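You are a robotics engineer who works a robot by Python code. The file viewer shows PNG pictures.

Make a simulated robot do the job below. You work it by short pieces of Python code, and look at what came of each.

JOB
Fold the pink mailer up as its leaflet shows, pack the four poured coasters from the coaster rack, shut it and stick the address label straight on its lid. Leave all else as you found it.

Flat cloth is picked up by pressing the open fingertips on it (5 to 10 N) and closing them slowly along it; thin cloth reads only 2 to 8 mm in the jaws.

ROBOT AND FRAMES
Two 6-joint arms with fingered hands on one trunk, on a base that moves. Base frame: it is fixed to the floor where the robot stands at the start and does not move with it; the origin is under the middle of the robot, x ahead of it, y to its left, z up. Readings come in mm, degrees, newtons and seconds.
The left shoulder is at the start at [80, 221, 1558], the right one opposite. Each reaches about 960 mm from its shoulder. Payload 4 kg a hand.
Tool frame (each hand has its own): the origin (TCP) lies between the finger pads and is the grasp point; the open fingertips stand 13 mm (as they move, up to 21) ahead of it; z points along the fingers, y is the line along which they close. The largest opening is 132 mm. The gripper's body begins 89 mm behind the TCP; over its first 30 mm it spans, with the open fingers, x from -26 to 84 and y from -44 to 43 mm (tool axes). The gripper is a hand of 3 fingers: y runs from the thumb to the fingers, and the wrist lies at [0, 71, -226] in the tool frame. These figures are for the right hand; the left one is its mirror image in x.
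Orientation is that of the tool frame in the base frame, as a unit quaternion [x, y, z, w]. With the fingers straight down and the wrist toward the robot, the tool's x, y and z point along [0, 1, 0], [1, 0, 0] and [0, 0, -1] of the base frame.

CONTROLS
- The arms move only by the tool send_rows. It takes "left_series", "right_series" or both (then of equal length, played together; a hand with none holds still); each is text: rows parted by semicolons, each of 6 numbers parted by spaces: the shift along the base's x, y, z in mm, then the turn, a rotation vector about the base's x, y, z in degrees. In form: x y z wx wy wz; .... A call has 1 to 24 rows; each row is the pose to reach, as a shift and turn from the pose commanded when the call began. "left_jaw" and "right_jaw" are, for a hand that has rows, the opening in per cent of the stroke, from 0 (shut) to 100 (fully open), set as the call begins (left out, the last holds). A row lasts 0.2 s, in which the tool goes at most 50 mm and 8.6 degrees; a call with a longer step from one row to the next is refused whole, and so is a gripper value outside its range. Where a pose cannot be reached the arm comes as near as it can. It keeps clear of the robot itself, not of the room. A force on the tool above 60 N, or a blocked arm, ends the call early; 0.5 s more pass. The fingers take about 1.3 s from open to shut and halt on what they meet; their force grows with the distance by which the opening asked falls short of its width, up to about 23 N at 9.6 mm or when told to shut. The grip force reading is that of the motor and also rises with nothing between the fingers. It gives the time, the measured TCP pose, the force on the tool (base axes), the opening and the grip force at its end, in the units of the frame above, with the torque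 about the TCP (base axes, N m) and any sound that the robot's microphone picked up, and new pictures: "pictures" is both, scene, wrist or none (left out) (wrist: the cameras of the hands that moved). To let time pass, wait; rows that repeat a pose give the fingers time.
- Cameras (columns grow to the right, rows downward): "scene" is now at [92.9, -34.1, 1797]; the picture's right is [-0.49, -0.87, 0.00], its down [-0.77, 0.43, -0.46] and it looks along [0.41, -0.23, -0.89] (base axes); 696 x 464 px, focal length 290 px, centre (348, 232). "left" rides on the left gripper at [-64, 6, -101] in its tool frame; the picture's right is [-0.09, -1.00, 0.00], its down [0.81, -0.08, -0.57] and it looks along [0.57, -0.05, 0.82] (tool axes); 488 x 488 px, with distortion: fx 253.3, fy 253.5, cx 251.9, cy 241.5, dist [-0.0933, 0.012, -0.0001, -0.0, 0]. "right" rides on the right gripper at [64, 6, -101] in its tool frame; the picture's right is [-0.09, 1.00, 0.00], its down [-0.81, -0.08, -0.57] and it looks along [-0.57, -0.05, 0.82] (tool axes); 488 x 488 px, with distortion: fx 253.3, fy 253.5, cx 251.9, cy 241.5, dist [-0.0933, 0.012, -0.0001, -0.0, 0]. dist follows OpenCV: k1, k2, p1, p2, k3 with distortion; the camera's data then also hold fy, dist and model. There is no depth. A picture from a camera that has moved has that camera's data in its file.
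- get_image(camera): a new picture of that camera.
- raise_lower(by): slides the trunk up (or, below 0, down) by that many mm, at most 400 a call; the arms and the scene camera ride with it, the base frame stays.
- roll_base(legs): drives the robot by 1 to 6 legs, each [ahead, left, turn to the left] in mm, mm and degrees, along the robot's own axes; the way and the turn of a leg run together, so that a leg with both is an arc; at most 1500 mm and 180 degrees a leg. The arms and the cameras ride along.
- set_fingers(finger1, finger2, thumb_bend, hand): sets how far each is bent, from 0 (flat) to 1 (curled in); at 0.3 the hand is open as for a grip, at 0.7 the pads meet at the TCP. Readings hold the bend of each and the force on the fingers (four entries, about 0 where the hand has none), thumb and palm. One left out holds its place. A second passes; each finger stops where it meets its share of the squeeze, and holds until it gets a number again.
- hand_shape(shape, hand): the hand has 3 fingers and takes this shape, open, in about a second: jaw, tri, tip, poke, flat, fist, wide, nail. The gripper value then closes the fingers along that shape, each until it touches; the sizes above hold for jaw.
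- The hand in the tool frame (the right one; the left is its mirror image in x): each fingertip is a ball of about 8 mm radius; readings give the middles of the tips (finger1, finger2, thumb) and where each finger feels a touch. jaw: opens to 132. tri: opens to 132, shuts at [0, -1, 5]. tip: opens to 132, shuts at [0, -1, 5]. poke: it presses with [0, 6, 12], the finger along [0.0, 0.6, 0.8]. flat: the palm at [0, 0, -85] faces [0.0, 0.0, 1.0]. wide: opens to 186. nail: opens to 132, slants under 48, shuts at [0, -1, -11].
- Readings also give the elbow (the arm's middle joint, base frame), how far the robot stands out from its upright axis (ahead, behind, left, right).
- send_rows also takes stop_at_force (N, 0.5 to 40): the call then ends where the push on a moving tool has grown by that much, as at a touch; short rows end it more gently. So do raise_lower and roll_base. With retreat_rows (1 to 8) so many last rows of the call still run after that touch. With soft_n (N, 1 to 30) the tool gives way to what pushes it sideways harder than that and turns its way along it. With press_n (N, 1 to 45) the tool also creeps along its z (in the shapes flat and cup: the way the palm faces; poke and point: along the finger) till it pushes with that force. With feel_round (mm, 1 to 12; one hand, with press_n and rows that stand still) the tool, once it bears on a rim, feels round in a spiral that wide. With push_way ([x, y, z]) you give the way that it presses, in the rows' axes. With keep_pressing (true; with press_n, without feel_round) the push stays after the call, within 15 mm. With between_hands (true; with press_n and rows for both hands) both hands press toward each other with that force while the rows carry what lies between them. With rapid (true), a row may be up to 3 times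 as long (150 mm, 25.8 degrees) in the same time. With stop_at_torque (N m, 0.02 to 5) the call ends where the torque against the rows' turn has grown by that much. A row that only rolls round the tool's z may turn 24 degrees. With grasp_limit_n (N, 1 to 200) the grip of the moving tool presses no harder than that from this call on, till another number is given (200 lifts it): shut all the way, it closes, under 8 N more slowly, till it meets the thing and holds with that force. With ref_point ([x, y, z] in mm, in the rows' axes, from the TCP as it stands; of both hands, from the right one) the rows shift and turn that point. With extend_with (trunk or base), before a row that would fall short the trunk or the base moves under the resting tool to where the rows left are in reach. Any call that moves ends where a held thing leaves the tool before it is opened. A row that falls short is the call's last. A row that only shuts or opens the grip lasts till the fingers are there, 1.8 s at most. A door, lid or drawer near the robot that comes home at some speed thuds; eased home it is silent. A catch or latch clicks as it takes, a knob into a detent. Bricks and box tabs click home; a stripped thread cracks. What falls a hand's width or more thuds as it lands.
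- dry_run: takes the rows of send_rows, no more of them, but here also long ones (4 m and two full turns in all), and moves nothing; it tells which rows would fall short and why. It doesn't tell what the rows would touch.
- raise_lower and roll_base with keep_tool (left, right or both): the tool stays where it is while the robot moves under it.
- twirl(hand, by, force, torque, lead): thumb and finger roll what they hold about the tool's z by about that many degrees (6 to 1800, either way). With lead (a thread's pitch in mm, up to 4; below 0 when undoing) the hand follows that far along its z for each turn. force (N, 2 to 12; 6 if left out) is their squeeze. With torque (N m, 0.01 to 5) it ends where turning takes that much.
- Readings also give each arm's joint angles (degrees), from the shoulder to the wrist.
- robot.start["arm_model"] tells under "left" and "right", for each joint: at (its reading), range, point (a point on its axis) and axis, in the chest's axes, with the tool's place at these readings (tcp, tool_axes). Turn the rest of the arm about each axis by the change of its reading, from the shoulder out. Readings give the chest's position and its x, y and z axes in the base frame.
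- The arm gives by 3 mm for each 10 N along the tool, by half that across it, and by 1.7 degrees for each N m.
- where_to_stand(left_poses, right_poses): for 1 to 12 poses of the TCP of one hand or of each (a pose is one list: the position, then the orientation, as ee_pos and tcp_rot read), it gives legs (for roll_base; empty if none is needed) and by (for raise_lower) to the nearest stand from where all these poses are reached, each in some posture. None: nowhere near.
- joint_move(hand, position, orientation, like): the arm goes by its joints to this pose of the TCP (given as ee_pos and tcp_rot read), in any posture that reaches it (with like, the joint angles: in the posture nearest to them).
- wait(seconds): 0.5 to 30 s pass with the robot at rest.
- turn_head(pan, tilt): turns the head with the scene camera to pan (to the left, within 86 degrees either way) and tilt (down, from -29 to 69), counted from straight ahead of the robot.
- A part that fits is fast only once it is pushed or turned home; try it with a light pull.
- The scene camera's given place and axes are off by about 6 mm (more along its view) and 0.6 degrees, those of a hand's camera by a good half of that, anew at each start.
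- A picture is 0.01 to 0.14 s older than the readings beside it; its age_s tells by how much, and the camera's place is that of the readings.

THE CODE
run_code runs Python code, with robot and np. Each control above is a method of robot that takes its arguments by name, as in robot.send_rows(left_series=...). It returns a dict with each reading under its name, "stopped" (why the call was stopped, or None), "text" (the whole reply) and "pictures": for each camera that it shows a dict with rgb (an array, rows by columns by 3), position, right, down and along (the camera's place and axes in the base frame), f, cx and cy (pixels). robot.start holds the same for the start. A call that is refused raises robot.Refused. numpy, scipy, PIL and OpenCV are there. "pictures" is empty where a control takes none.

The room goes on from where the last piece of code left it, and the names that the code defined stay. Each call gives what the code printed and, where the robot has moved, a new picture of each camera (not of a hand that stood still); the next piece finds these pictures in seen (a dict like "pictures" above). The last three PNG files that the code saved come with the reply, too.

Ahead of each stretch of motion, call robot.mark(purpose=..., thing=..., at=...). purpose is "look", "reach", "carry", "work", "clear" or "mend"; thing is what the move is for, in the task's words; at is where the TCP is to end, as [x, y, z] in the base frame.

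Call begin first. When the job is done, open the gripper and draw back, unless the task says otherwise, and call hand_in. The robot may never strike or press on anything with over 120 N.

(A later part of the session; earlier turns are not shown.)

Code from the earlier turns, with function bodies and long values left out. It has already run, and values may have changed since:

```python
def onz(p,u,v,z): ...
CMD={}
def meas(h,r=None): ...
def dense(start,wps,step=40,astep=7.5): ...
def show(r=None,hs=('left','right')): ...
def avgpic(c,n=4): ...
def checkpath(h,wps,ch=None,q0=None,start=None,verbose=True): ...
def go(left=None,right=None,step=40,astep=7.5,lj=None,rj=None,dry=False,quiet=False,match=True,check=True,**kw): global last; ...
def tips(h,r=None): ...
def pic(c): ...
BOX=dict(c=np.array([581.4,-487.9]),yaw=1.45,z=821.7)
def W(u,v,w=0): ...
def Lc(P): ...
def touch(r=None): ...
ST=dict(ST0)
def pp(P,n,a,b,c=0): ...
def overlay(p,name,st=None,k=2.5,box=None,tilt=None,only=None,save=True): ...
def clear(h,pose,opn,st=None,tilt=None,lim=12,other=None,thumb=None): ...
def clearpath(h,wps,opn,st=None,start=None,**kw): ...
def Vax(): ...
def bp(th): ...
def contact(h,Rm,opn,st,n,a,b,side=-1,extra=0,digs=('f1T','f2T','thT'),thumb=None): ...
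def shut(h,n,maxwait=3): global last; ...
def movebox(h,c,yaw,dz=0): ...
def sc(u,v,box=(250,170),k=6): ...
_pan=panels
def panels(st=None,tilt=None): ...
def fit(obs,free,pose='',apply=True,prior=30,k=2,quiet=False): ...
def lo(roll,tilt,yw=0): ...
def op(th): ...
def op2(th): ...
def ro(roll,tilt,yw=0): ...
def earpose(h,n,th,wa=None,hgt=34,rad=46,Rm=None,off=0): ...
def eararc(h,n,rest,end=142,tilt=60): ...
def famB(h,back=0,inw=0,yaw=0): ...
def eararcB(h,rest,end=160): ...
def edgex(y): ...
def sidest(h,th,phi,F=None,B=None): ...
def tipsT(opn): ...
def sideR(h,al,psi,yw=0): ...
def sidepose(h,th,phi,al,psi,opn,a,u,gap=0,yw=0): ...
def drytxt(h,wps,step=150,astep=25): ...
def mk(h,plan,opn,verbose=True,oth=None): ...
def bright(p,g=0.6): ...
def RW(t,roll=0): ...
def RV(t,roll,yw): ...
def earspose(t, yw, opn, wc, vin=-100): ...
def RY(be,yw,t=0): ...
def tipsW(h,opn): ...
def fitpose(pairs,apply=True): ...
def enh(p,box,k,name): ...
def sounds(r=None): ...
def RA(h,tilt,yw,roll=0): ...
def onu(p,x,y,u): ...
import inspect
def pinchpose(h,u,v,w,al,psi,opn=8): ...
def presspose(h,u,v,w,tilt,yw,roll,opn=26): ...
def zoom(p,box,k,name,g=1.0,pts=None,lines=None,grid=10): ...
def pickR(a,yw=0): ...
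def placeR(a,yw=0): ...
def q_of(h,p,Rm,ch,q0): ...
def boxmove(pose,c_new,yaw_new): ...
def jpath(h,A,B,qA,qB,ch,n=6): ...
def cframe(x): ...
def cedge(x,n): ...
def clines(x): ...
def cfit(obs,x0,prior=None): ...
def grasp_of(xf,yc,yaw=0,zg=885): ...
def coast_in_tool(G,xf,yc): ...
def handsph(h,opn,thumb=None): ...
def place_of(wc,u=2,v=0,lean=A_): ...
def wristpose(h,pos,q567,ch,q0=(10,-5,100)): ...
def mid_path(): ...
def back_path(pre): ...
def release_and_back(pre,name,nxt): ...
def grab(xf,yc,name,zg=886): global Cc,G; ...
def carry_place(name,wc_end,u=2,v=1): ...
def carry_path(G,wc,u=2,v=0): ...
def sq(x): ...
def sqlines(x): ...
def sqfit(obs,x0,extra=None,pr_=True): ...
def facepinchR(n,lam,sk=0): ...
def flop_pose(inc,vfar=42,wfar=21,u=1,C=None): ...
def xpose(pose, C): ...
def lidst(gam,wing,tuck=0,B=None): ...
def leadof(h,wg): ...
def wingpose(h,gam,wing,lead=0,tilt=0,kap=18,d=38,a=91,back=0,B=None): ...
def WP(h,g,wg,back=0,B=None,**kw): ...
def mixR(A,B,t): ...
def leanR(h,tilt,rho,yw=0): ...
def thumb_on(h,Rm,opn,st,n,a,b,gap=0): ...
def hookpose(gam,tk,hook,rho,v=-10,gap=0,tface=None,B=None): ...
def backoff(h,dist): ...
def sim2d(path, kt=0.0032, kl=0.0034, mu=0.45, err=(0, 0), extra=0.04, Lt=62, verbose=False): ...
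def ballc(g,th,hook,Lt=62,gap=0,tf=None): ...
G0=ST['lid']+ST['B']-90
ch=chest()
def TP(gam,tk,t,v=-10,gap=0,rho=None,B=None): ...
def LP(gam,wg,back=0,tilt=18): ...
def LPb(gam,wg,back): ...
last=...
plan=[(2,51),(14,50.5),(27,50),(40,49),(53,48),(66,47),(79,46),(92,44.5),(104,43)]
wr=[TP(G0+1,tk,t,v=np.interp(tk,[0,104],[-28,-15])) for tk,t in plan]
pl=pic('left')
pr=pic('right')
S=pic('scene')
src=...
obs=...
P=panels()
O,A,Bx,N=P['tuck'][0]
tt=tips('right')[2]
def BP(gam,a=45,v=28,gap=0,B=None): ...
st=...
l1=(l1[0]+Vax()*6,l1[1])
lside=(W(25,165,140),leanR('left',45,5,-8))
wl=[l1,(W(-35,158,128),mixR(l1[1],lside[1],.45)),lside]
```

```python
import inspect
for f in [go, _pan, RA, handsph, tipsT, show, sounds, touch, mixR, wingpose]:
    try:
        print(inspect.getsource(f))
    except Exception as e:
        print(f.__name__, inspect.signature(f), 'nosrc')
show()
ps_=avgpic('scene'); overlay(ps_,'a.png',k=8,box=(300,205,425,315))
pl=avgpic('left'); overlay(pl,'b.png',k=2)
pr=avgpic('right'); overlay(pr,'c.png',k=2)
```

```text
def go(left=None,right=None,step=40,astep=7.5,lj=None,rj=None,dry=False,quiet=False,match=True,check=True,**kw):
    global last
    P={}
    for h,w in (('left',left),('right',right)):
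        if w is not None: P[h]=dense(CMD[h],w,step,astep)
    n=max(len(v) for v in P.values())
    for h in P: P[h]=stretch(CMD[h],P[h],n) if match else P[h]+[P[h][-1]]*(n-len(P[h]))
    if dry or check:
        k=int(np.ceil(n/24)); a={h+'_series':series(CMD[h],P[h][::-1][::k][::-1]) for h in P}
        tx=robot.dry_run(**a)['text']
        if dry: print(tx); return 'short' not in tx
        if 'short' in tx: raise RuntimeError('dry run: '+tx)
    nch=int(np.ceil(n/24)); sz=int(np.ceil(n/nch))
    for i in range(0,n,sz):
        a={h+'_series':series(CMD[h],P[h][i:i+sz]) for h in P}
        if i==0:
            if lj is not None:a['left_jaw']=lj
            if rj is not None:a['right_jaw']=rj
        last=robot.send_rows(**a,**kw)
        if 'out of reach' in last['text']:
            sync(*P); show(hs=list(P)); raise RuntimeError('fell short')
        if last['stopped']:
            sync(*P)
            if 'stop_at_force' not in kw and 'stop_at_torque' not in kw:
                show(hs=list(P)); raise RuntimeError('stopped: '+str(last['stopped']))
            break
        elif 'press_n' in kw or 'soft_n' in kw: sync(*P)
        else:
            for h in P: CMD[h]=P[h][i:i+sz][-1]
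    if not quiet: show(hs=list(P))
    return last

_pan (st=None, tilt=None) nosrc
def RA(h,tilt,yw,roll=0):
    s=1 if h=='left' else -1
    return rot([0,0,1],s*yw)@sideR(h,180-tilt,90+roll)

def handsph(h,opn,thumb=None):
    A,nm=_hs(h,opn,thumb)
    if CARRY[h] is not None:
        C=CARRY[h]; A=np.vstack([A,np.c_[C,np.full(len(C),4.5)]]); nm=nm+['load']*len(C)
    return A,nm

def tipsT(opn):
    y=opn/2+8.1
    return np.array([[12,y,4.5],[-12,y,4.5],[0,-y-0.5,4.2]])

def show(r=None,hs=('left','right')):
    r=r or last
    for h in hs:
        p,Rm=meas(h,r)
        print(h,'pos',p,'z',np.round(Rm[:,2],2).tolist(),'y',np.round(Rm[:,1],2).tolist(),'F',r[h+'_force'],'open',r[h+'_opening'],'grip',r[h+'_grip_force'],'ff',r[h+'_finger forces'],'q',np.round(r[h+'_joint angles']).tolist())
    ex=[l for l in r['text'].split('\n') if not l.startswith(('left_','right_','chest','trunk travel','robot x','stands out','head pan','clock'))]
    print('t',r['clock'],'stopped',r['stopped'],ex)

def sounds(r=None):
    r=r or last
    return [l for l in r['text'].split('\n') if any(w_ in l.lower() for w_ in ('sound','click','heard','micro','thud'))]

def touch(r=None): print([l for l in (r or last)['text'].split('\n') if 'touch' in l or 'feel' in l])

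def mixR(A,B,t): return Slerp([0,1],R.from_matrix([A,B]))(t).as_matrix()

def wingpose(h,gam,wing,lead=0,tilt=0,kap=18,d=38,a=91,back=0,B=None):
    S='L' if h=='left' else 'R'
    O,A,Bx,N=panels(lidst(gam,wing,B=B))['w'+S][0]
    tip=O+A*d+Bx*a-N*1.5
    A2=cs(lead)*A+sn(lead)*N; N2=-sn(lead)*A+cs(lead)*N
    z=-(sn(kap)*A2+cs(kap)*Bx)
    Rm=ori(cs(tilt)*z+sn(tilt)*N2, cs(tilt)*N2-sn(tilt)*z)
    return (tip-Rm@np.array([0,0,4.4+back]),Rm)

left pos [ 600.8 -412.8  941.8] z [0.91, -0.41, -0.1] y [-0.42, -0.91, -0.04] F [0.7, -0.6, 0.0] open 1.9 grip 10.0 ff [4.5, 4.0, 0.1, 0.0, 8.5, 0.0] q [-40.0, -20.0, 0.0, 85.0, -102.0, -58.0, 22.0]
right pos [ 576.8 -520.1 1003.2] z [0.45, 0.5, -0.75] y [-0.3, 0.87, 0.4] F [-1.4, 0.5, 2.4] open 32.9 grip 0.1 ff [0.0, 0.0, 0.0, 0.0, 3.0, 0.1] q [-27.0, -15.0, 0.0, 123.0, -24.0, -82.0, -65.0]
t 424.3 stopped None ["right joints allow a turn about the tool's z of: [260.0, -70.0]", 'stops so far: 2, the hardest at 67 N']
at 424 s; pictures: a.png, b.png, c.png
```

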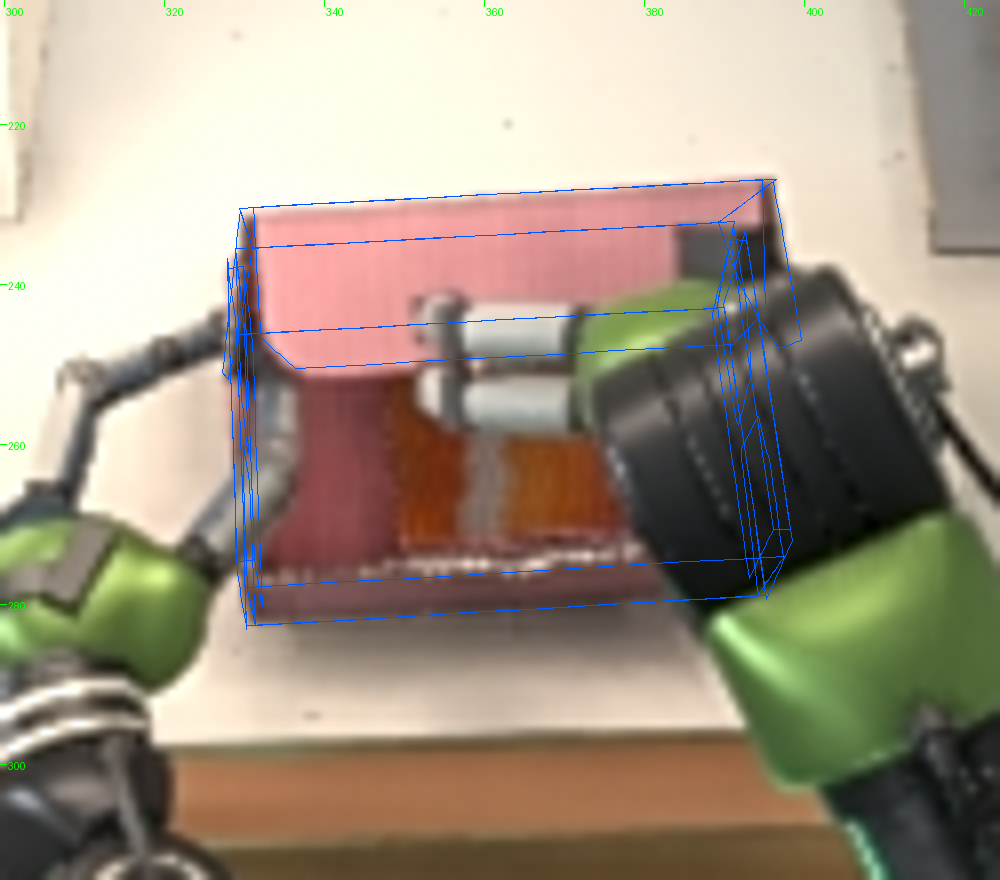

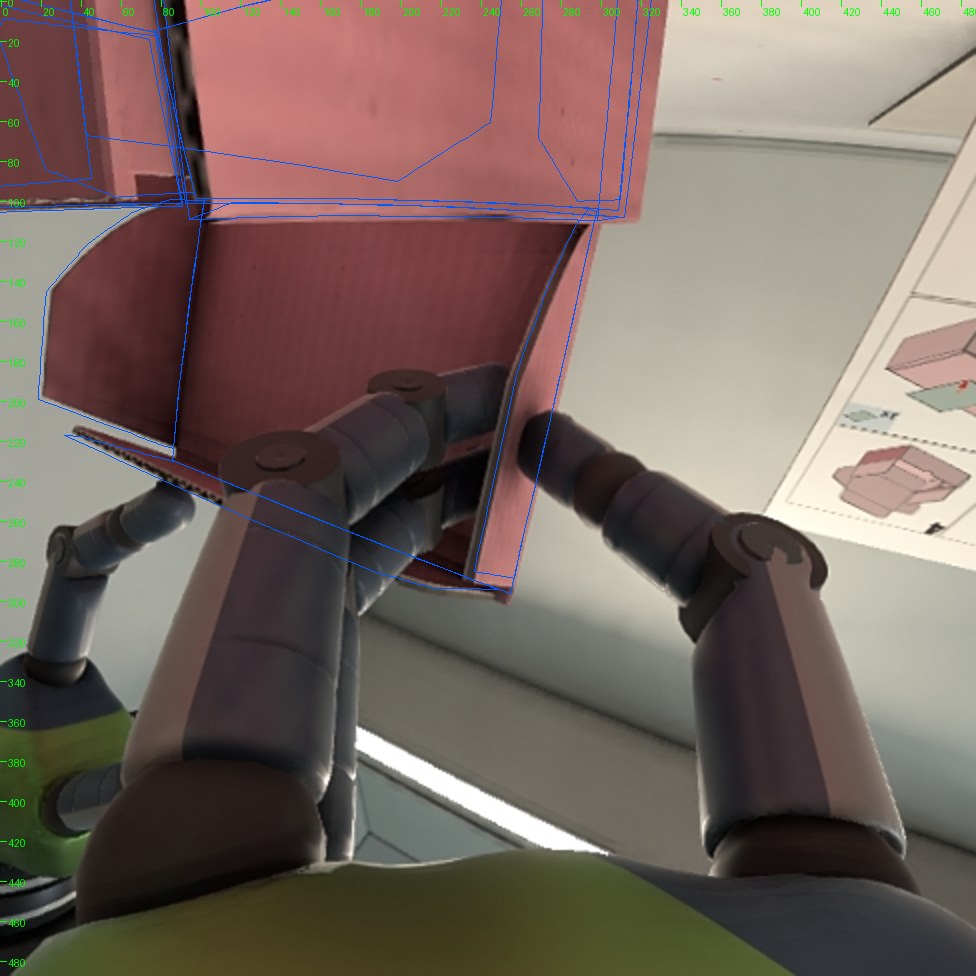

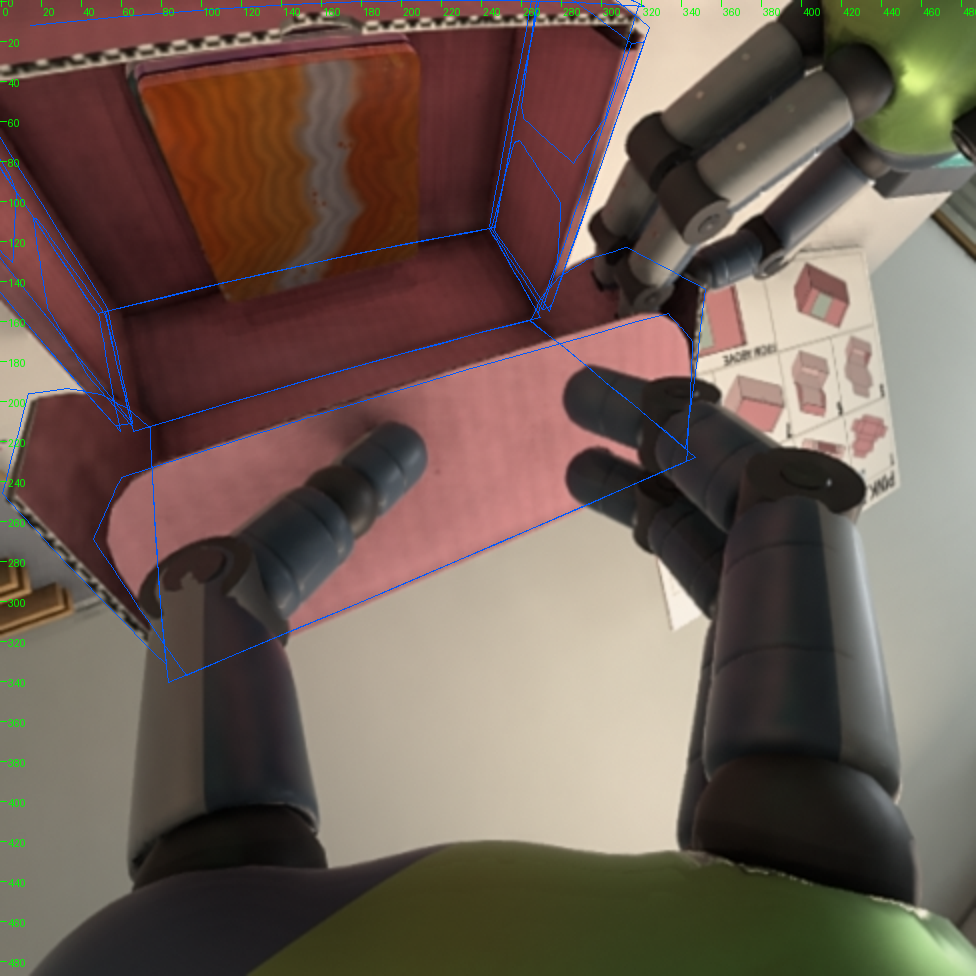

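```python
clearpath('left',wl,20)
robot.mark(purpose='clear',thing='left wing of the mailer lid',at=lside[0].round().tolist())
go(left=[(None,None),(None,None)],lj=14,grasp_limit_n=200,check=False,quiet=True)
show()
go(left=[(wl[0][0],wl[0][1],15)],quiet=True)
go(left=wl[1:],lj=26,step=25,pictures='none')
show()
pl=avgpic('left'); overlay(pl,'b.png',k=2)
pr=avgpic('right'); overlay(pr,'c.png',k=2)
ps_=avgpic('scene'); overlay(ps_,'a.png',k=8,box=(300,205,425,315))
```

```text
left clear {'tuck': (12, 'f22', 0), 'wL': (5, 'f2T', 1)} of 23
left pos [ 600.3 -413.   941.8] z [0.91, -0.41, -0.1] y [-0.42, -0.91, -0.04] F [0.0, 0.1, 0.4] open 17.0 grip 0.0 ff [0.0, 0.0, 0.0, 0.0, 0.0, 0.0] q [-40.0, -20.0, 0.0, 85.0, -102.0, -58.0, 22.0]
right pos [ 577.1 -520.6 1003. ] z [0.45, 0.5, -0.74] y [-0.3, 0.87, 0.4] F [-2.5, -1.3, 1.9] open 32.8 grip 0.0 ff [0.0, 0.0, 0.1, 0.0, 2.8, 0.0] q [-27.0, -15.0, 0.0, 123.0, -24.0, -82.0, -65.0]
t 425.9 stopped None ["left joints allow a turn about the tool's z of: [60.0, -260.0]", 'stops so far: 2, the hardest at 67 N']
left pos [ 618.5 -351.1  962.1] z [0.0, -0.7, -0.71] y [-0.12, -0.71, 0.7] F [0.1, 0.5, 0.0] open 33.3 grip 0.1 ff [0.0, 0.1, 0.1, 0.0, 0.0, 0.0] q [1.0, 3.0, 0.0, 101.0, 5.0, -99.0, -95.0]
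t 430.7 stopped None ["left joints allow a turn about the tool's z of: [70.0, -30.0]", 'stops so far: 2, the hardest at 67 N']
left pos [ 618.5 -351.1  962.1] z [0.0, -0.7, -0.71] y [-0.12, -0.71, 0.7] F [0.1, 0.5, 0.0] open 33.3 grip 0.1 ff [0.0, 0.1, 0.1, 0.0, 0.0, 0.0] q [1.0, 3.0, 0.0, 101.0, 5.0, -99.0, -95.0]
right pos [ 578.3 -518.7 1003.3] z [0.45, 0.5, -0.74] y [-0.3, 0.87, 0.4] F [-1.0, -0.3, 3.1] open 33.5 grip 0.0 ff [0.1, 0.1, 0.0, 0.1, 2.4, 0.1] q [-27.0, -15.0, 0.0, 123.0, -24.0, -82.0, -65.0]
t 430.7 stopped None ["left joints allow a turn about the tool's z of: [70.0, -30.0]", 'stops so far: 2, the hardest at 67 N']
at 431 s; pictures: scene, left, b.png, c.png, a.png
```

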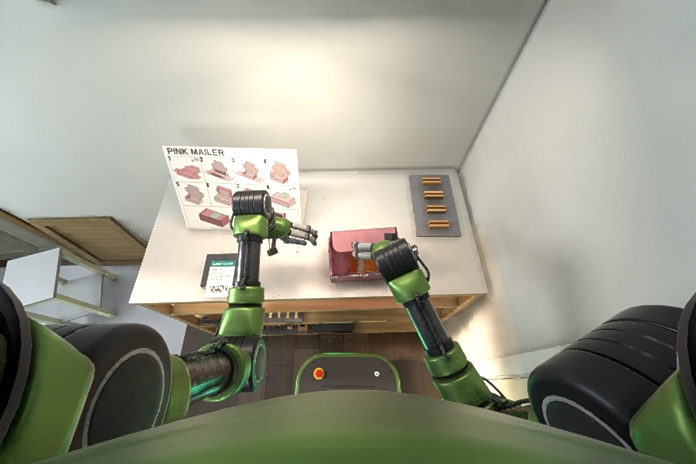

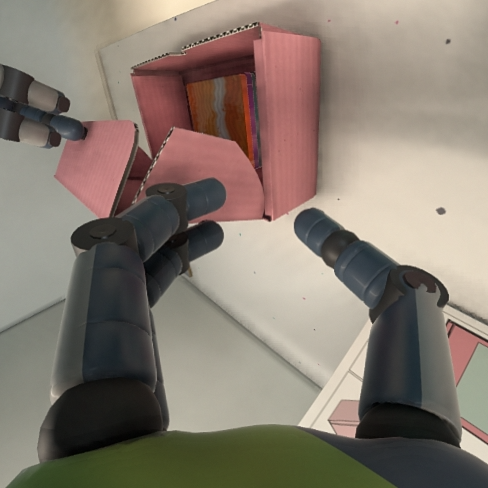

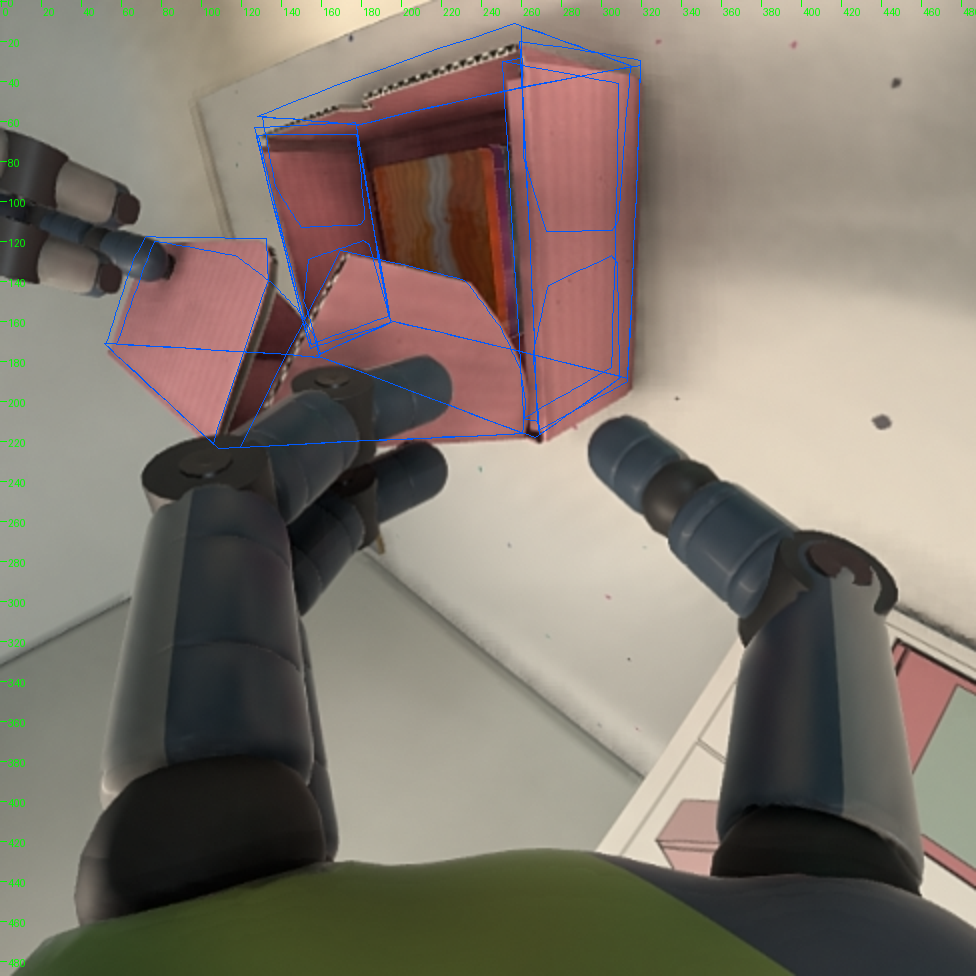

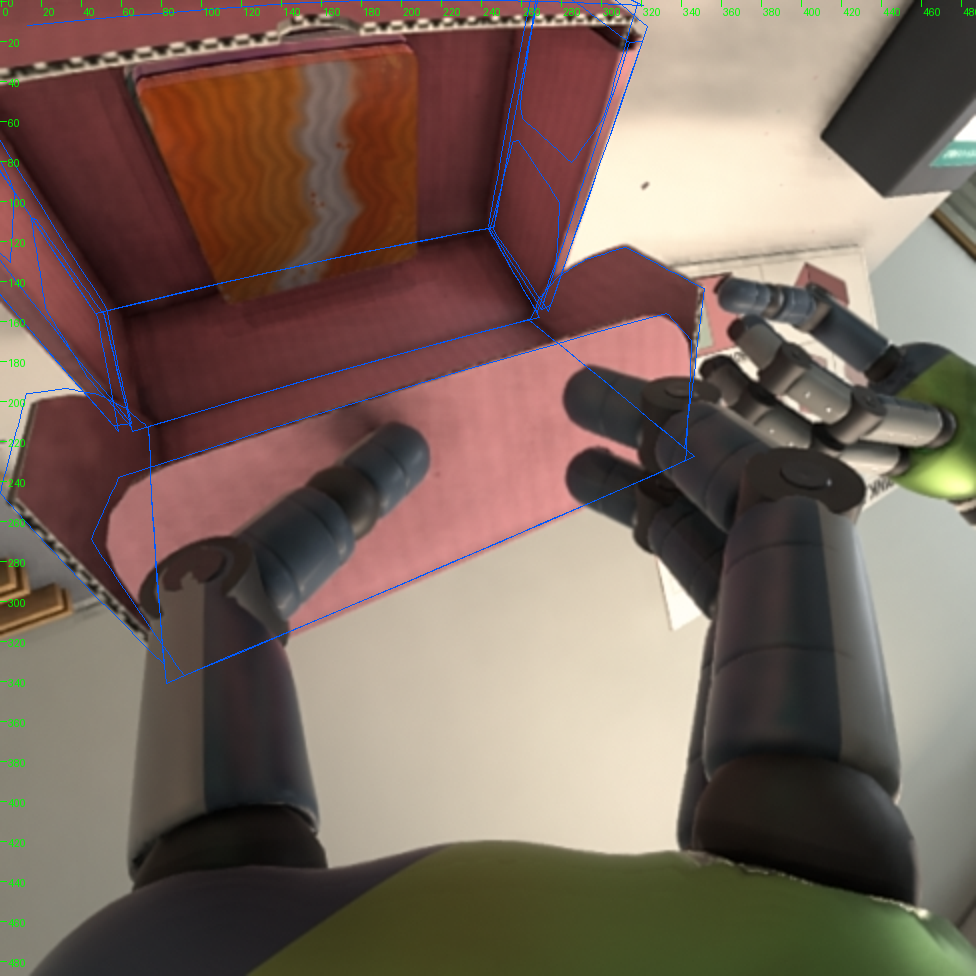

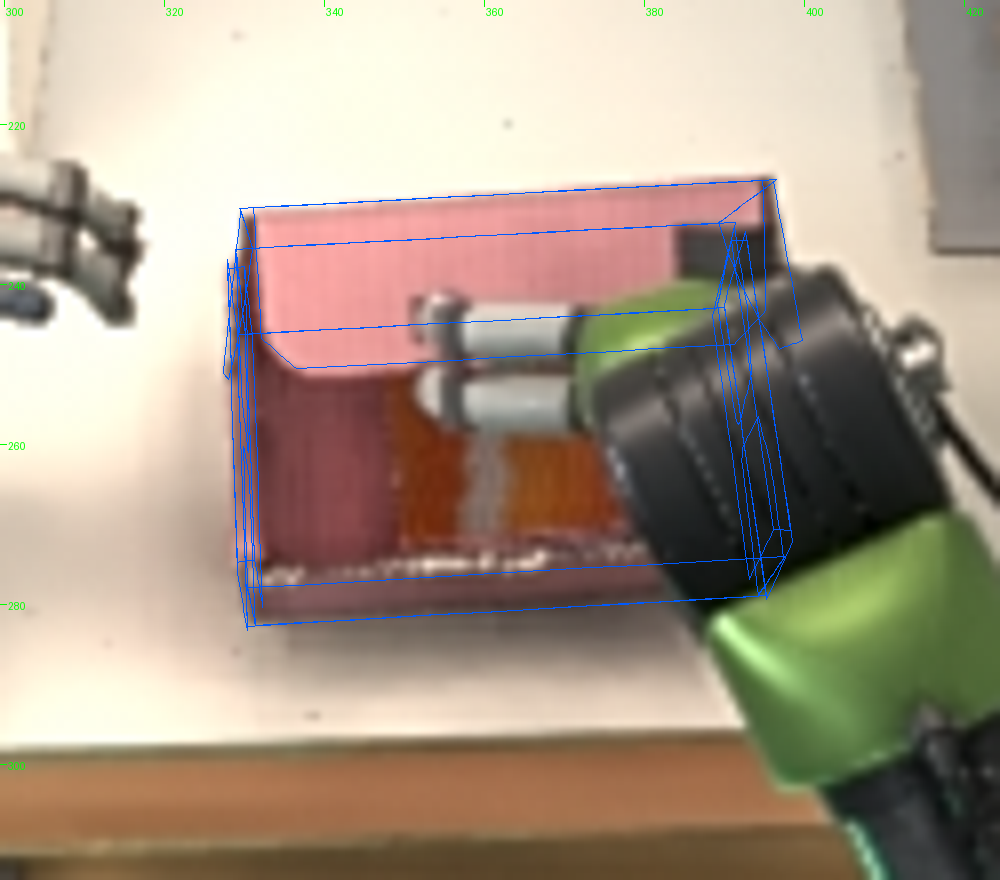

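```python
P=panels()
for n,(fr,poly) in P.items(): print(n,np.round(Lc(fr[0]),1),[tuple(np.round(q,1)) for q in poly])
zoom(pl,(110,10,340,240),4,'a.png',g=0.8,grid=20)
zoom(pr,(0,0,340,110),3,'b.png',g=0.8,grid=20)
print(Lc(pl['position']),Lc(pr['position']))
```

```text
base [0. 0. 0.] [(np.float64(-66.3), np.float64(-107.5)), (np.float64(66.3), np.float64(-107.5)), (np.float64(66.3), np.float64(107.5)), (np.float64(-66.3), np.float64(107.5))]
F [-66.3   0.    0. ] [(np.int64(0), np.int64(-104)), (np.int64(68), np.int64(-104)), (np.int64(68), np.int64(104)), (np.int64(0), np.int64(104))]
eFL [-66.3 104.    0. ] [(np.int64(0), np.int64(2)), (np.int64(58), np.int64(2)), (np.int64(62), np.int64(6)), (np.int64(62), np.int64(50)), (np.int64(38), np.int64(63)), (np.int64(0), np.int64(65))]
eFR [ -66.3 -104.     0. ] [(np.int64(0), np.int64(2)), (np.int64(58), np.int64(2)), (np.int64(62), np.int64(6)), (np.int64(62), np.int64(50)), (np.int64(38), np.int64(63)), (np.int64(0), np.int64(65))]
B [66.3 -0.   0. ] [(np.int64(0), np.int64(-104)), (np.int64(68), np.int64(-104)), (np.int64(68), np.int64(104)), (np.int64(0), np.int64(104))]
eBL [ 66.3 104.    0. ] [(np.int64(0), np.int64(2)), (np.int64(58), np.int64(2)), (np.int64(62), np.int64(6)), (np.int64(62), np.int64(50)), (np.int64(38), np.int64(63)), (np.int64(0), np.int64(65))]
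eBR [  66.3 -104.     0. ] [(np.int64(0), np.int64(2)), (np.int64(58), np.int64(2)), (np.int64(62), np.int64(6)), (np.int64(62), np.int64(50)), (np.int64(38), np.int64(63)), (np.int64(0), np.int64(65))]
lid [73.4 -0.  67.6] [(np.int64(0), np.int64(-97)), (np.int64(129), np.int64(-97)), (np.int64(129), np.int64(97)), (np.int64(0), np.int64(97))]
tuck [ 27.2  -0.  188.1] [(np.int64(0), np.int64(-92)), (np.int64(48), np.int64(-92)), (np.int64(60), np.int64(-80)), (np.int64(60), np.int64(80)), (np.int64(48), np.int64(92)), (np.int64(0), np.int64(92))]
wL [73.4 97.  67.6] [(np.int64(0), np.int64(1)), (np.int64(15), np.int64(6)), (np.int64(30), np.int64(17)), (np.int64(45), np.int64(35)), (np.int64(58), np.int64(58)), (np.int64(58), np.int64(103)), (np.int64(0), np.int64(123))]
oL [  0.  107.5   0. ] [(np.int64(0), np.int64(-68)), (np.float64(69.5), np.float64(-68.0)), (np.float64(69.5), np.float64(68.0)), (np.int64(0), np.int64(68))]
sL [  0.  107.5  69.5] [(np.float64(0.0), np.float64(-63.5)), (np.float64(7.0), np.float64(-63.5)), (np.float64(7.0), np.float64(63.5)), (np.float64(0.0), np.float64(63.5))]
iL [  0.  100.7  71. ] [(np.float64(0.0), np.float64(-63.5)), (np.float64(66.0), np.float64(-60.5)), (np.float64(66.0), np.float64(60.5)), (np.float64(0.0), np.float64(63.5))]
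wR [ 73.4 -97.   67.6] [(np.int64(0), np.int64(1)), (np.int64(15), np.int64(6)), (np.int64(30), np.int64(17)), (np.int64(45), np.int64(35)), (np.int64(58), np.int64(58)), (np.int64(58), np.int64(103)), (np.int64(0), np.int64(123))]
oR [  -0.  -107.5    0. ] [(np.int64(0), np.int64(-68)), (np.float64(69.5), np.float64(-68.0)), (np.float64(69.5), np.float64(68.0)), (np.int64(0), np.int64(68))]
sR [  -0.  -107.5   69.5] [(np.float64(0.0), np.float64(-63.5)), (np.float64(7.0), np.float64(-63.5)), (np.float64(7.0), np.float64(63.5)), (np.float64(0.0), np.float64(63.5))]
iR [  -0.  -100.7   71. ] [(np.float64(0.0), np.float64(-63.5)), (np.float64(66.0), np.float64(-60.5)), (np.float64(66.0), np.float64(60.5)), (np.float64(0.0), np.float64(63.5))]
[-32.8  240.4  214.01] [-130.6   -41.44  226.71]
at 431 s; pictures: a.png, b.png
```

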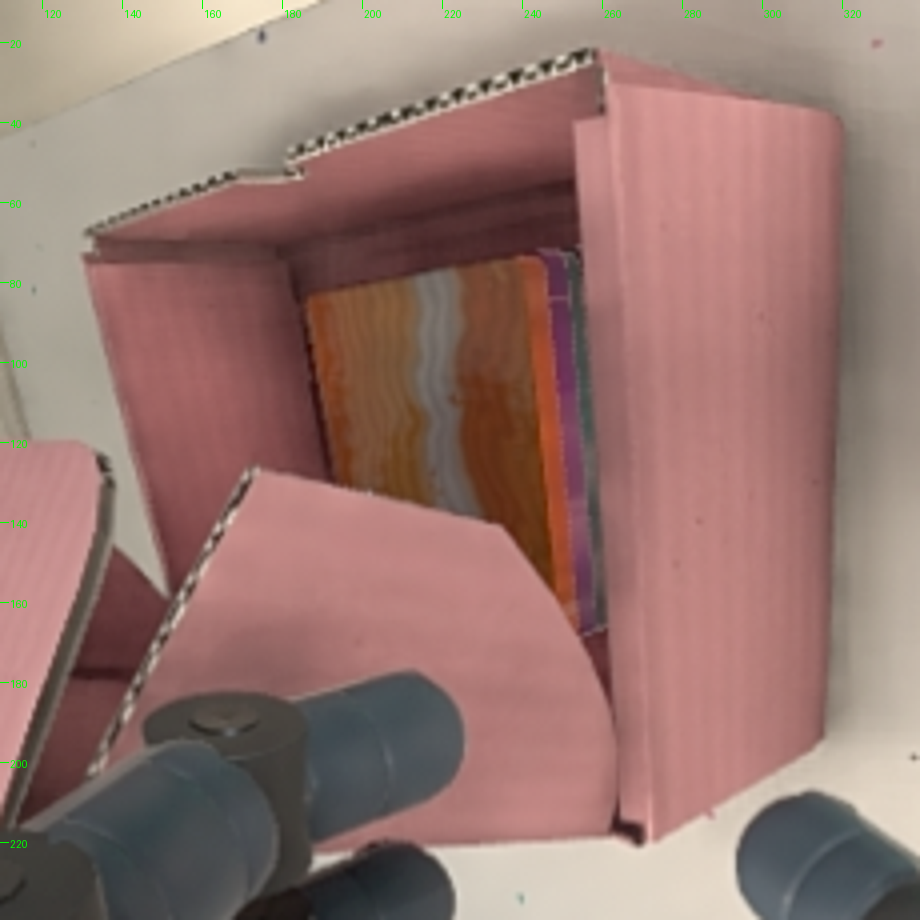

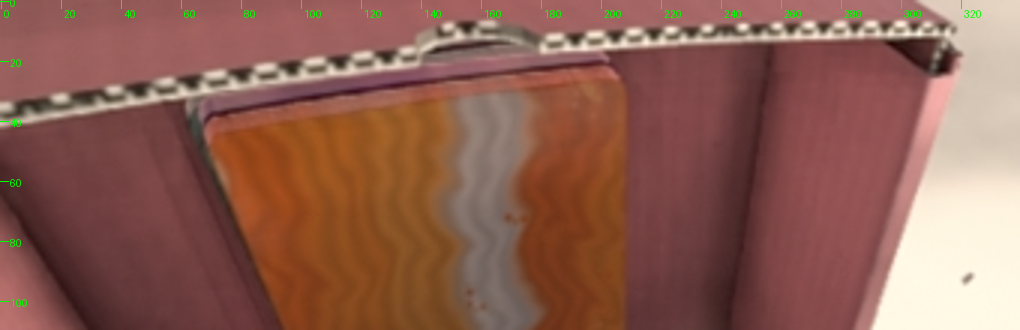

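```python
def z4(X,Y): return (110+X/4-.5,10+Y/4-.5)
for nm,(X,Y),w in [('F near inner',(600,63),68),('F near outer',(595,48),68),('F far inner',(92,238),68),('F notch near',(290,160),68),('L front bottom',(843,118),-2.5),('L back bottom',(826,740),-2.5),('L back top',(652,842),69.5),('L front top',(625,85),69.5),('R strip front',(84,256),71)]:
    u,v=z4(X,Y); print(nm,Lc(onz(pl,u,v,822.5+w)).round(1))
for nm,(X,Y),w in [('F inner 0',(0,126),68),('F notch R',(420,62),68),('F notch L',(540,56),68),('F left inner',(950,36),68)]:
    print(nm,Lc(onz(pr,X/3-.5,Y/3-.5,822.5+w)).round(1))
```

```text
F near inner [-65.6 105.9  68. ]
F near outer [-67.8 105.   68. ]
F far inner [-61.  -98.4  68. ]
F notch near [-64.4  13.5  68. ]
L front bottom [-61.9 106.6  -2.5]
L back bottom [ 73.1 109.6  -2.5]
L back top [ 71.5 111.9  69.5]
L front top [-61.6 112.3  69.5]
R strip front [ -56.6 -100.1   71. ]
F inner 0 [-63.1 -77.2  68. ]
F notch R [-65.3 -12.6  68. ]
F notch L [-65.    8.7  68. ]
F left inner [-68.  102.1  68. ]
at 431 s; pictures: none, as the robot has not moved
```

```python
P=panels()
print(Lc(pp(P,'oL',0,68)),Lc(pp(P,'F',68,104)),Lc(pp(P,'tuck',60,80)))
def L4(X,Y): u,v=z4(X,Y); return (2*u+1,2*v+1)
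sg=1 if Lc(pp(P,'oL',0,68))[0]>0 else -1
sf=1 if Lc(pp(P,'F',68,104))[1]>0 else -1
stk=1 if Lc(pp(P,'tuck',60,80))[1]>0 else -1
obs=[(pl,'F',68,104*sf,*L4(600,63)),(pl,'F',68,-104*sf,*L4(92,238)),
 (pl,'oL',0,-68*sg,*L4(835,122)),(pl,'oL',0,68*sg,*L4(818,738)),(pl,'oL',69.5,68*sg,*L4(640,840)),(pl,'oL',69.5,-68*sg,*L4(612,85)),
 (pl,'wL',0,123,*L4(252,468)),(pl,'wL',58,103,*L4(498,525)),
 (pr,'F',68,104*sf,2*950/3,2*36/3),(pr,'F',68,13*sf,2*540/3,2*56/3),(pr,'F',68,-13*sf,2*420/3,2*62/3),
 (pr,'wL',58,103,627,246),(pr,'wL',0,123,703,287),(pr,'wR',58,103,32,402),(pr,'wR',0,123,12,500),
 (pr,'tuck',60,80*stk,655,314),(pr,'tuck',60,-80*stk,135,478)]
fit(obs,['F','B','lid','wL','wR','tuck'],'x y yaw')
overlay(pl,'a.png',k=4,box=(40,10,340,240)); overlay(pr,'b.png',k=2.5,box=(0,0,400,350))
P=panels(); print('hinge',Lc(pp(P,'lid',0,0)),'Ftop',Lc(pp(P,'F',68,0)),'gam',ST['lid']+ST['B']-90)
```

```text
[ 68.  107.5   0. ] [-73.41 104.    67.63] [-20.74  80.   151.95]
{'F': 84.8, 'B': 54.9, 'lid': 75.3, 'wL': 80.1, 'wR': 76.6, 'tuck': 47.3} {'c': [610.2, -517.9], 'yaw': 4.4, 'z': 822.5, 'pitch': 0, 'roll': 0, 'dz': 0} res [ 2.82  2.24  2.39  2.02  2.38  2.77 80.34  3.46  2.01  6.91  2.04  3.15 58.85  1.09 78.38 20.23 14.1 ]
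hinge [105.36  -0.    55.67] Ftop [-72.5    0.    67.72] gam 40.230644181059375
at 431 s; pictures: a.png, b.png
```

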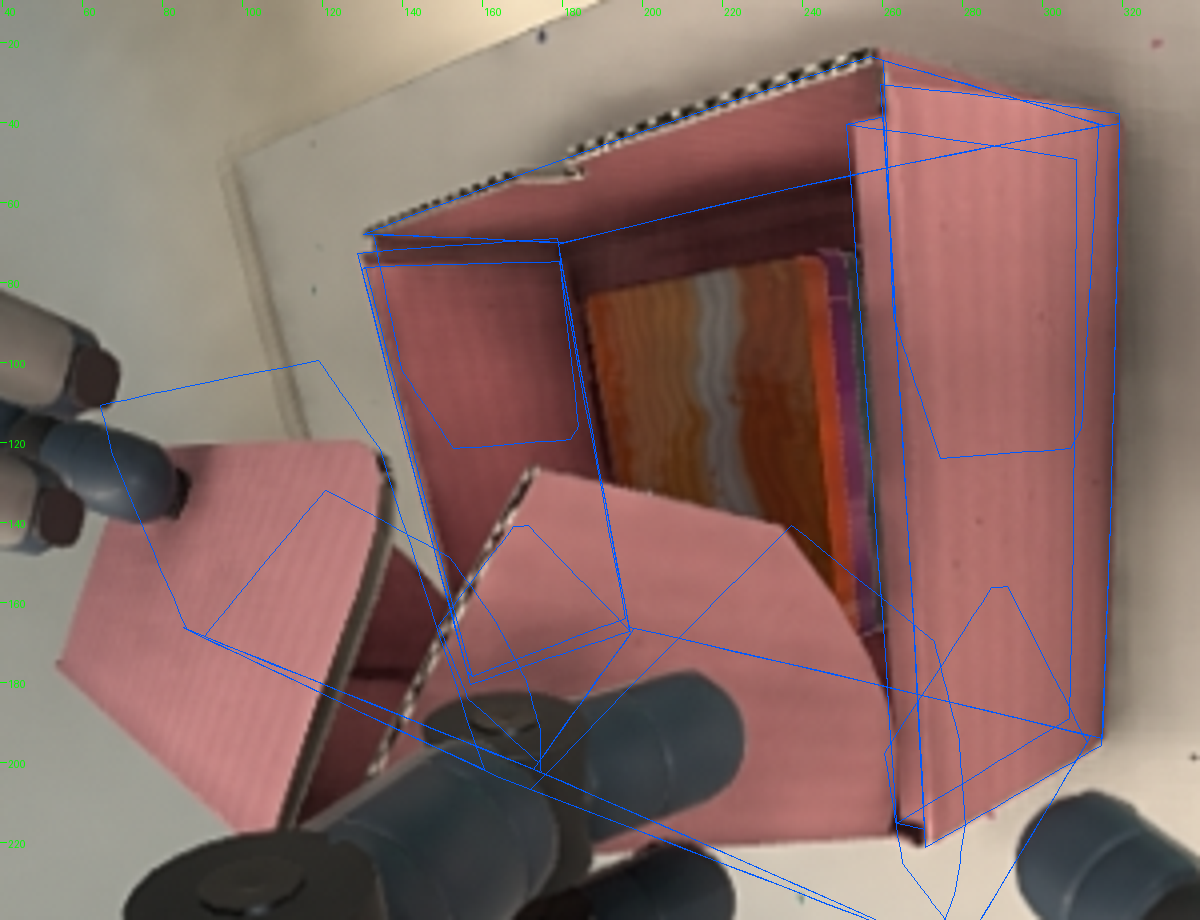

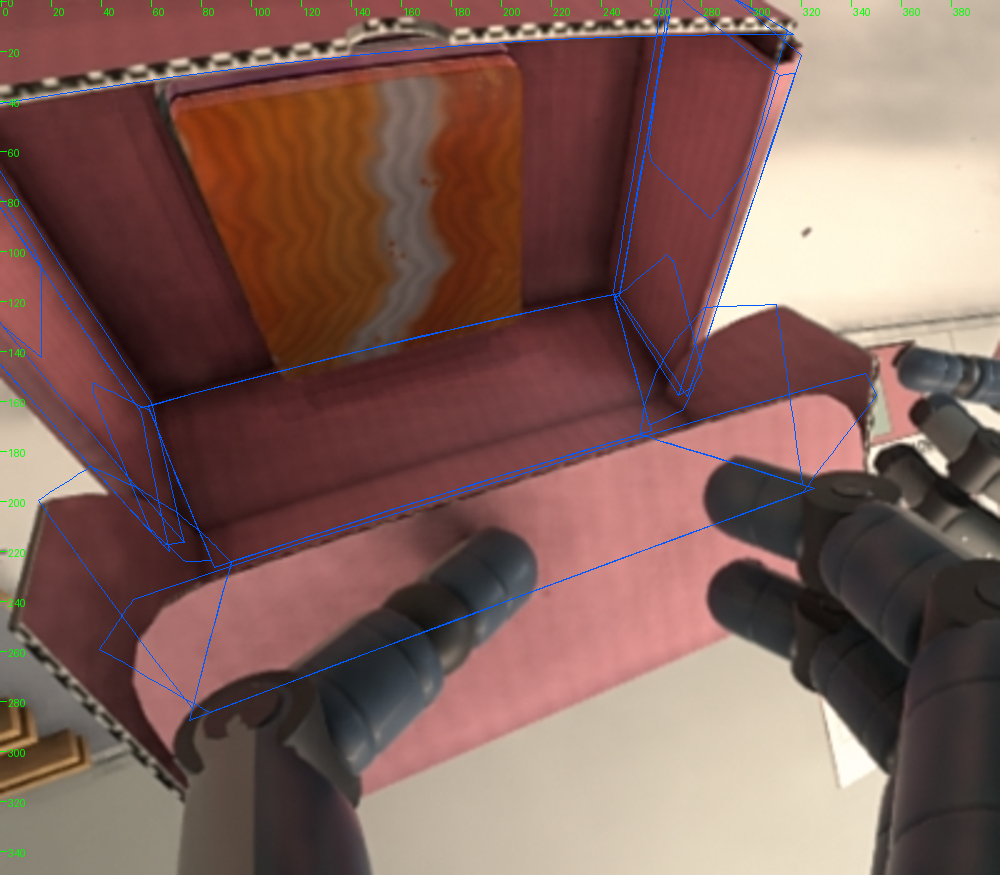

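```python
ST.update(lidst(21,80,106,B=89)); ST['F']=85
obs=[(pl,'F',68,104*sf,*L4(600,63)),(pl,'F',68,-104*sf,*L4(92,238)),
 (pl,'oL',0,-68*sg,*L4(835,122)),(pl,'oL',0,68*sg,*L4(818,738)),(pl,'oL',69.5,68*sg,*L4(640,840)),(pl,'oL',69.5,-68*sg,*L4(612,85)),
 (pl,'wL',58,103,*L4(252,468)),(pl,'wL',58,58,*L4(498,525)),
 (pr,'F',68,104*sf,2*950/3,2*36/3),(pr,'F',68,13*sf,2*540/3,2*56/3),(pr,'F',68,-13*sf,2*420/3,2*62/3),
 (pr,'wL',58,58,627,246),(pr,'wL',58,103,703,287),(pr,'wR',58,58,32,402),(pr,'wR',58,103,12,500),
 (pr,'tuck',60,80*stk,655,314),(pr,'tuck',60,-80*stk,135,478),(pl,'tuck',0,-92*stk,(40+60/4)*2,(10+665/4)*2),(pl,'tuck',60,80*stk,(40+362/4)*2,(10+445/4)*2)]
fit(obs,['F','B','lid','wL','wR','tuck'],'x y yaw')
overlay(pl,'a.png',k=4,box=(40,10,340,240)); overlay(pr,'b.png',k=2.5,box=(0,0,400,350))
P=panels(); print('hinge',Lc(pp(P,'lid',0,0)),'Ftop',Lc(pp(P,'F',68,0)),'gam',ST['lid']+ST['B']-90)
```

```text
{'F': 84.9, 'B': 87.6, 'lid': 24.1, 'wL': 79.5, 'wR': 79.0, 'tuck': 106.7} {'c': [610.0, -518.2], 'yaw': 4.2, 'z': 822.5, 'pitch': 0, 'roll': 0, 'dz': 0} res [2.69 2.53 2.21 1.83 2.08 2.87 0.8  0.63 2.28 6.78 1.99 1.13 0.88 2.01 0.94 4.38 3.61 0.52 5.76]
hinge [69.18  0.   67.94] Ftop [-72.36  -0.    67.73] gam 21.635902621286007
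at 431 s; pictures: a.png, b.png
```

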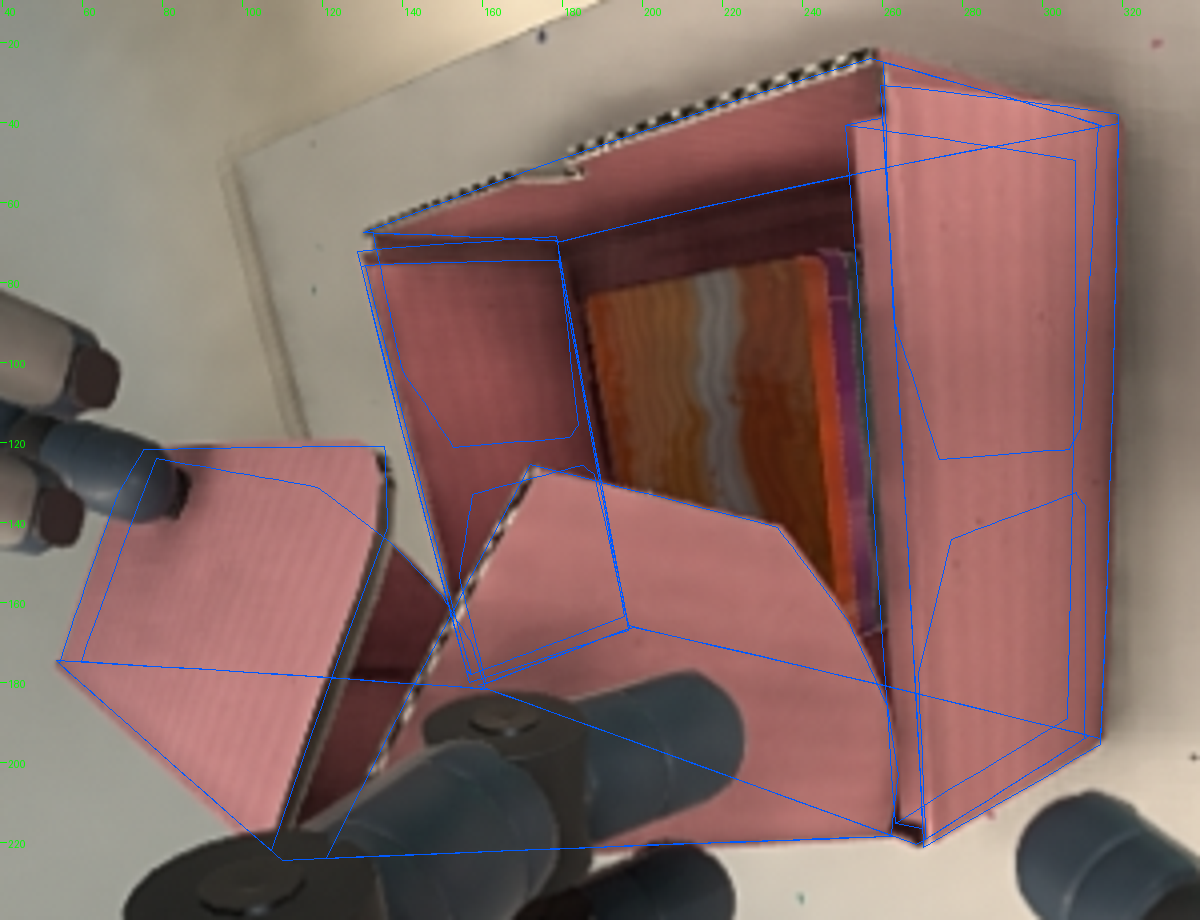

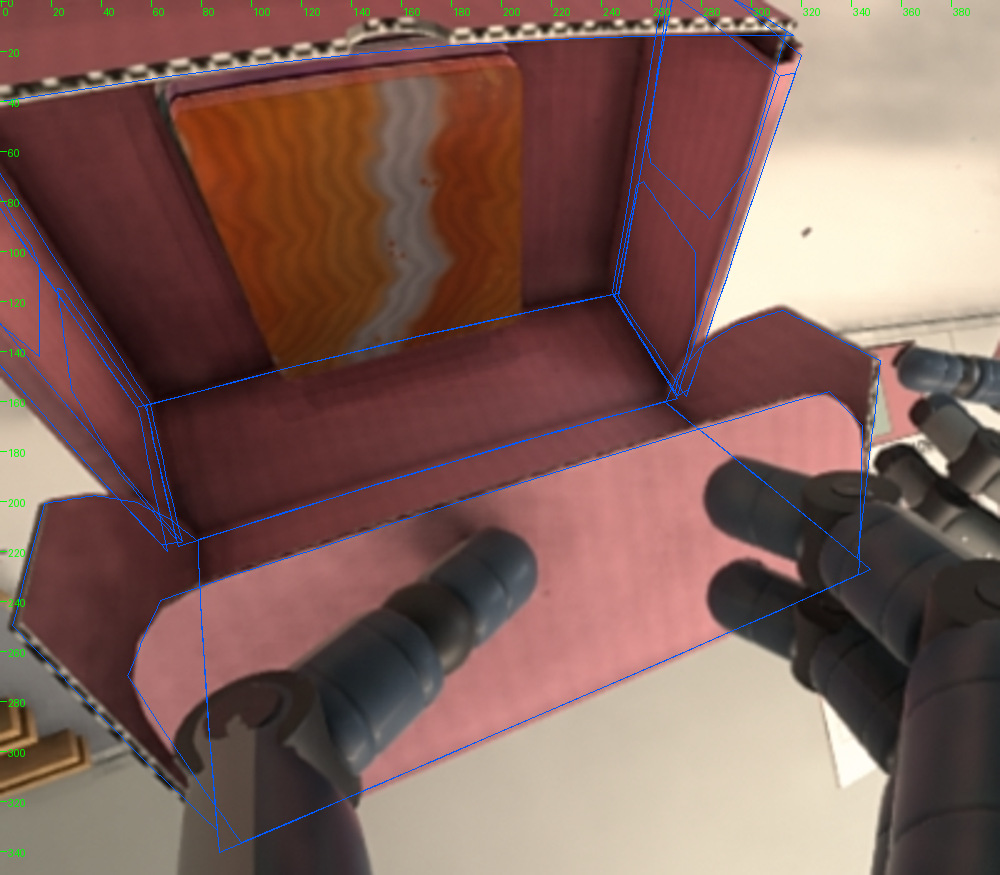

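```python
wr=[TP(30,103,42,v=-15),TP(38,103,40,v=-15),TP(45,103,38,v=-15)]
print('now',CMD['right'][0],TP(21.6,106,43,v=-15)[0],[w[0].round(1) for w in wr])
mid=(W(62,85,135),mixR(lside[1],BP(45)[1],.6))
wl2=[mid,BP(45,gap=5)]
for g,a in zip((30,38,45),wr): print(g,clear('right',a,34,lidst(g,82,103)))
dl=dense(CMD['left'],wl2,10,5); n=len(dl)
for i,ps in enumerate(dl):
    g=21.6+(45-21.6)*(i+1)/n
    print(i,round(g),Lc(ps[0]).round(),clear('left',ps,34,lidst(g,82,103),other=(TP(g,103,40,v=-15),34)))
checkpath('left',wl2); checkpath('right',wr)
```

```text
now [ 577.05 -517.07 1002.98] [ 582.02 -514.64 1006.09] [array([ 567.2, -515.7,  994.5]), array([ 556.1, -516.5,  980.4]), array([ 548.1, -517.1,  967.3])]
30 {'tuck': (0, 'thT')}
38 {'tuck': (0, 'thT')}
45 {'tuck': (0, 'thT')}
0 23 [ 25. 155. 139.] {}
1 24 [ 30. 146. 139.] {}
2 26 [ 34. 138. 138.] {'lid': (11, 'f2T'), 'wL': (9, 'f1T')}
3 27 [ 39. 129. 138.] {'lid': (4, 'f12'), 'wL': (1, 'f1T')}
4 28 [ 43. 120. 137.] {'lid': (-6, 'f1T'), 'wL': (-6, 'f1T')}
5 30 [ 48. 111. 137.] {'lid': (-3, 'f1T'), 'wL': (0, 'f1T')}
6 31 [ 53. 103. 136.] {'lid': (3, 'f1T'), 'wL': (10, 'f1T')}
7 33 [ 57.  94. 136.] {'lid': (9, 'f1T')}
8 34 [ 62.  85. 135.] {}
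9 35 [ 60.  76. 134.] {}
10 37 [ 58.  66. 134.] {'lid': (11, 'thT')}
11 38 [ 56.  57. 133.] {'lid': (10, 'thT')}
12 39 [ 53.  48. 132.] {'lid': (9, 'thT')}
13 41 [ 51.  38. 132.] {'lid': (8, 'thT')}
14 42 [ 49.  29. 131.] {'lid': (7, 'thT')}
15 44 [ 47.  20. 130.] {'lid': (6, 'thT')}
16 45 [ 45.  10. 130.] {'lid': (5, 'thT')}
left worst 0.0 end q [ -21.   17.    0.   82.   -4. -100.  -77.] min [ -21.    6.    0.   82.   -4. -100.  -91.] max [ -4.  17.   0.  96.   3. -99. -77.]
right worst 0.0 end q [-32. -24.   0. 120. -31. -68. -53.] min [-32. -24.   0. 120. -31. -78. -63.] max [-28. -18.   0. 122. -25. -68. -53.]
at 431 s; pictures: none, as the robot has not moved
```

```python
T=tips('right'); P=panels(); O,A,B_,N=P['tuck'][0]
for t_ in T: print([(round(float((t_-O)@a),1)) for a in (A,B_,N)])
p,Rm=meas('right'); print((T-p)@Rm, tipsT(34))
p,Rm=CMD['right']; t_=p+Rm@tipsT(34)[2]; print('cmd',[(round(float((t_-O)@a),1)) for a in (A,B_,N)])
touch()
```

```text
[57.1, 25.7, -36.2]
[32.8, 25.9, -33.6]
[48.7, -19.4, -12.6]
[[ 12.1  24.5   4.3]
 [-12.3  24.9   4.6]
 [  0.7 -25.8   3.5]] [[ 12.   25.1   4.5]
 [-12.   25.1   4.5]
 [  0.  -25.6   4.2]]
cmd [49.1, -17.2, -12.5]
['right_touch: [-, -, [-5.0, -28.0, 15.1]]']
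at 431 s; pictures: none, as the robot has not moved
```

```python
wr=[TP(30,105,48,v=-17,gap=1),TP(38,104,47,v=-17,gap=1),TP(47,103,46,v=-17,gap=1)]
robot.mark(purpose='work',thing='mailer lid and its tuck flap',at=wr[-1][0].round().tolist())
go(right=wr,step=7)
touch()
pl=avgpic('left'); pr=avgpic('right')
st=lidst(46,82,104)
overlay(pl,'a.png',st=st,k=4,box=(40,10,340,240)); overlay(pr,'b.png',st=st,k=2)
```

```text
right pos [ 540.2 -521.5  955.5] z [0.54, 0.52, -0.67] y [-0.37, 0.85, 0.36] F [-0.4, -0.4, 0.0] open 34.1 grip 0.1 ff [0.1, 0.0, 0.0, 0.1, 0.1, 0.1] q [-32.0, -25.0, 0.0, 119.0, -32.0, -65.0, -51.0]
t 433.2 stopped None ["right joints allow a turn about the tool's z of: [270.0, -70.0]", 'stops so far: 2, the hardest at 67 N']
[]
at 433 s; pictures: scene, right, a.png, b.png
```

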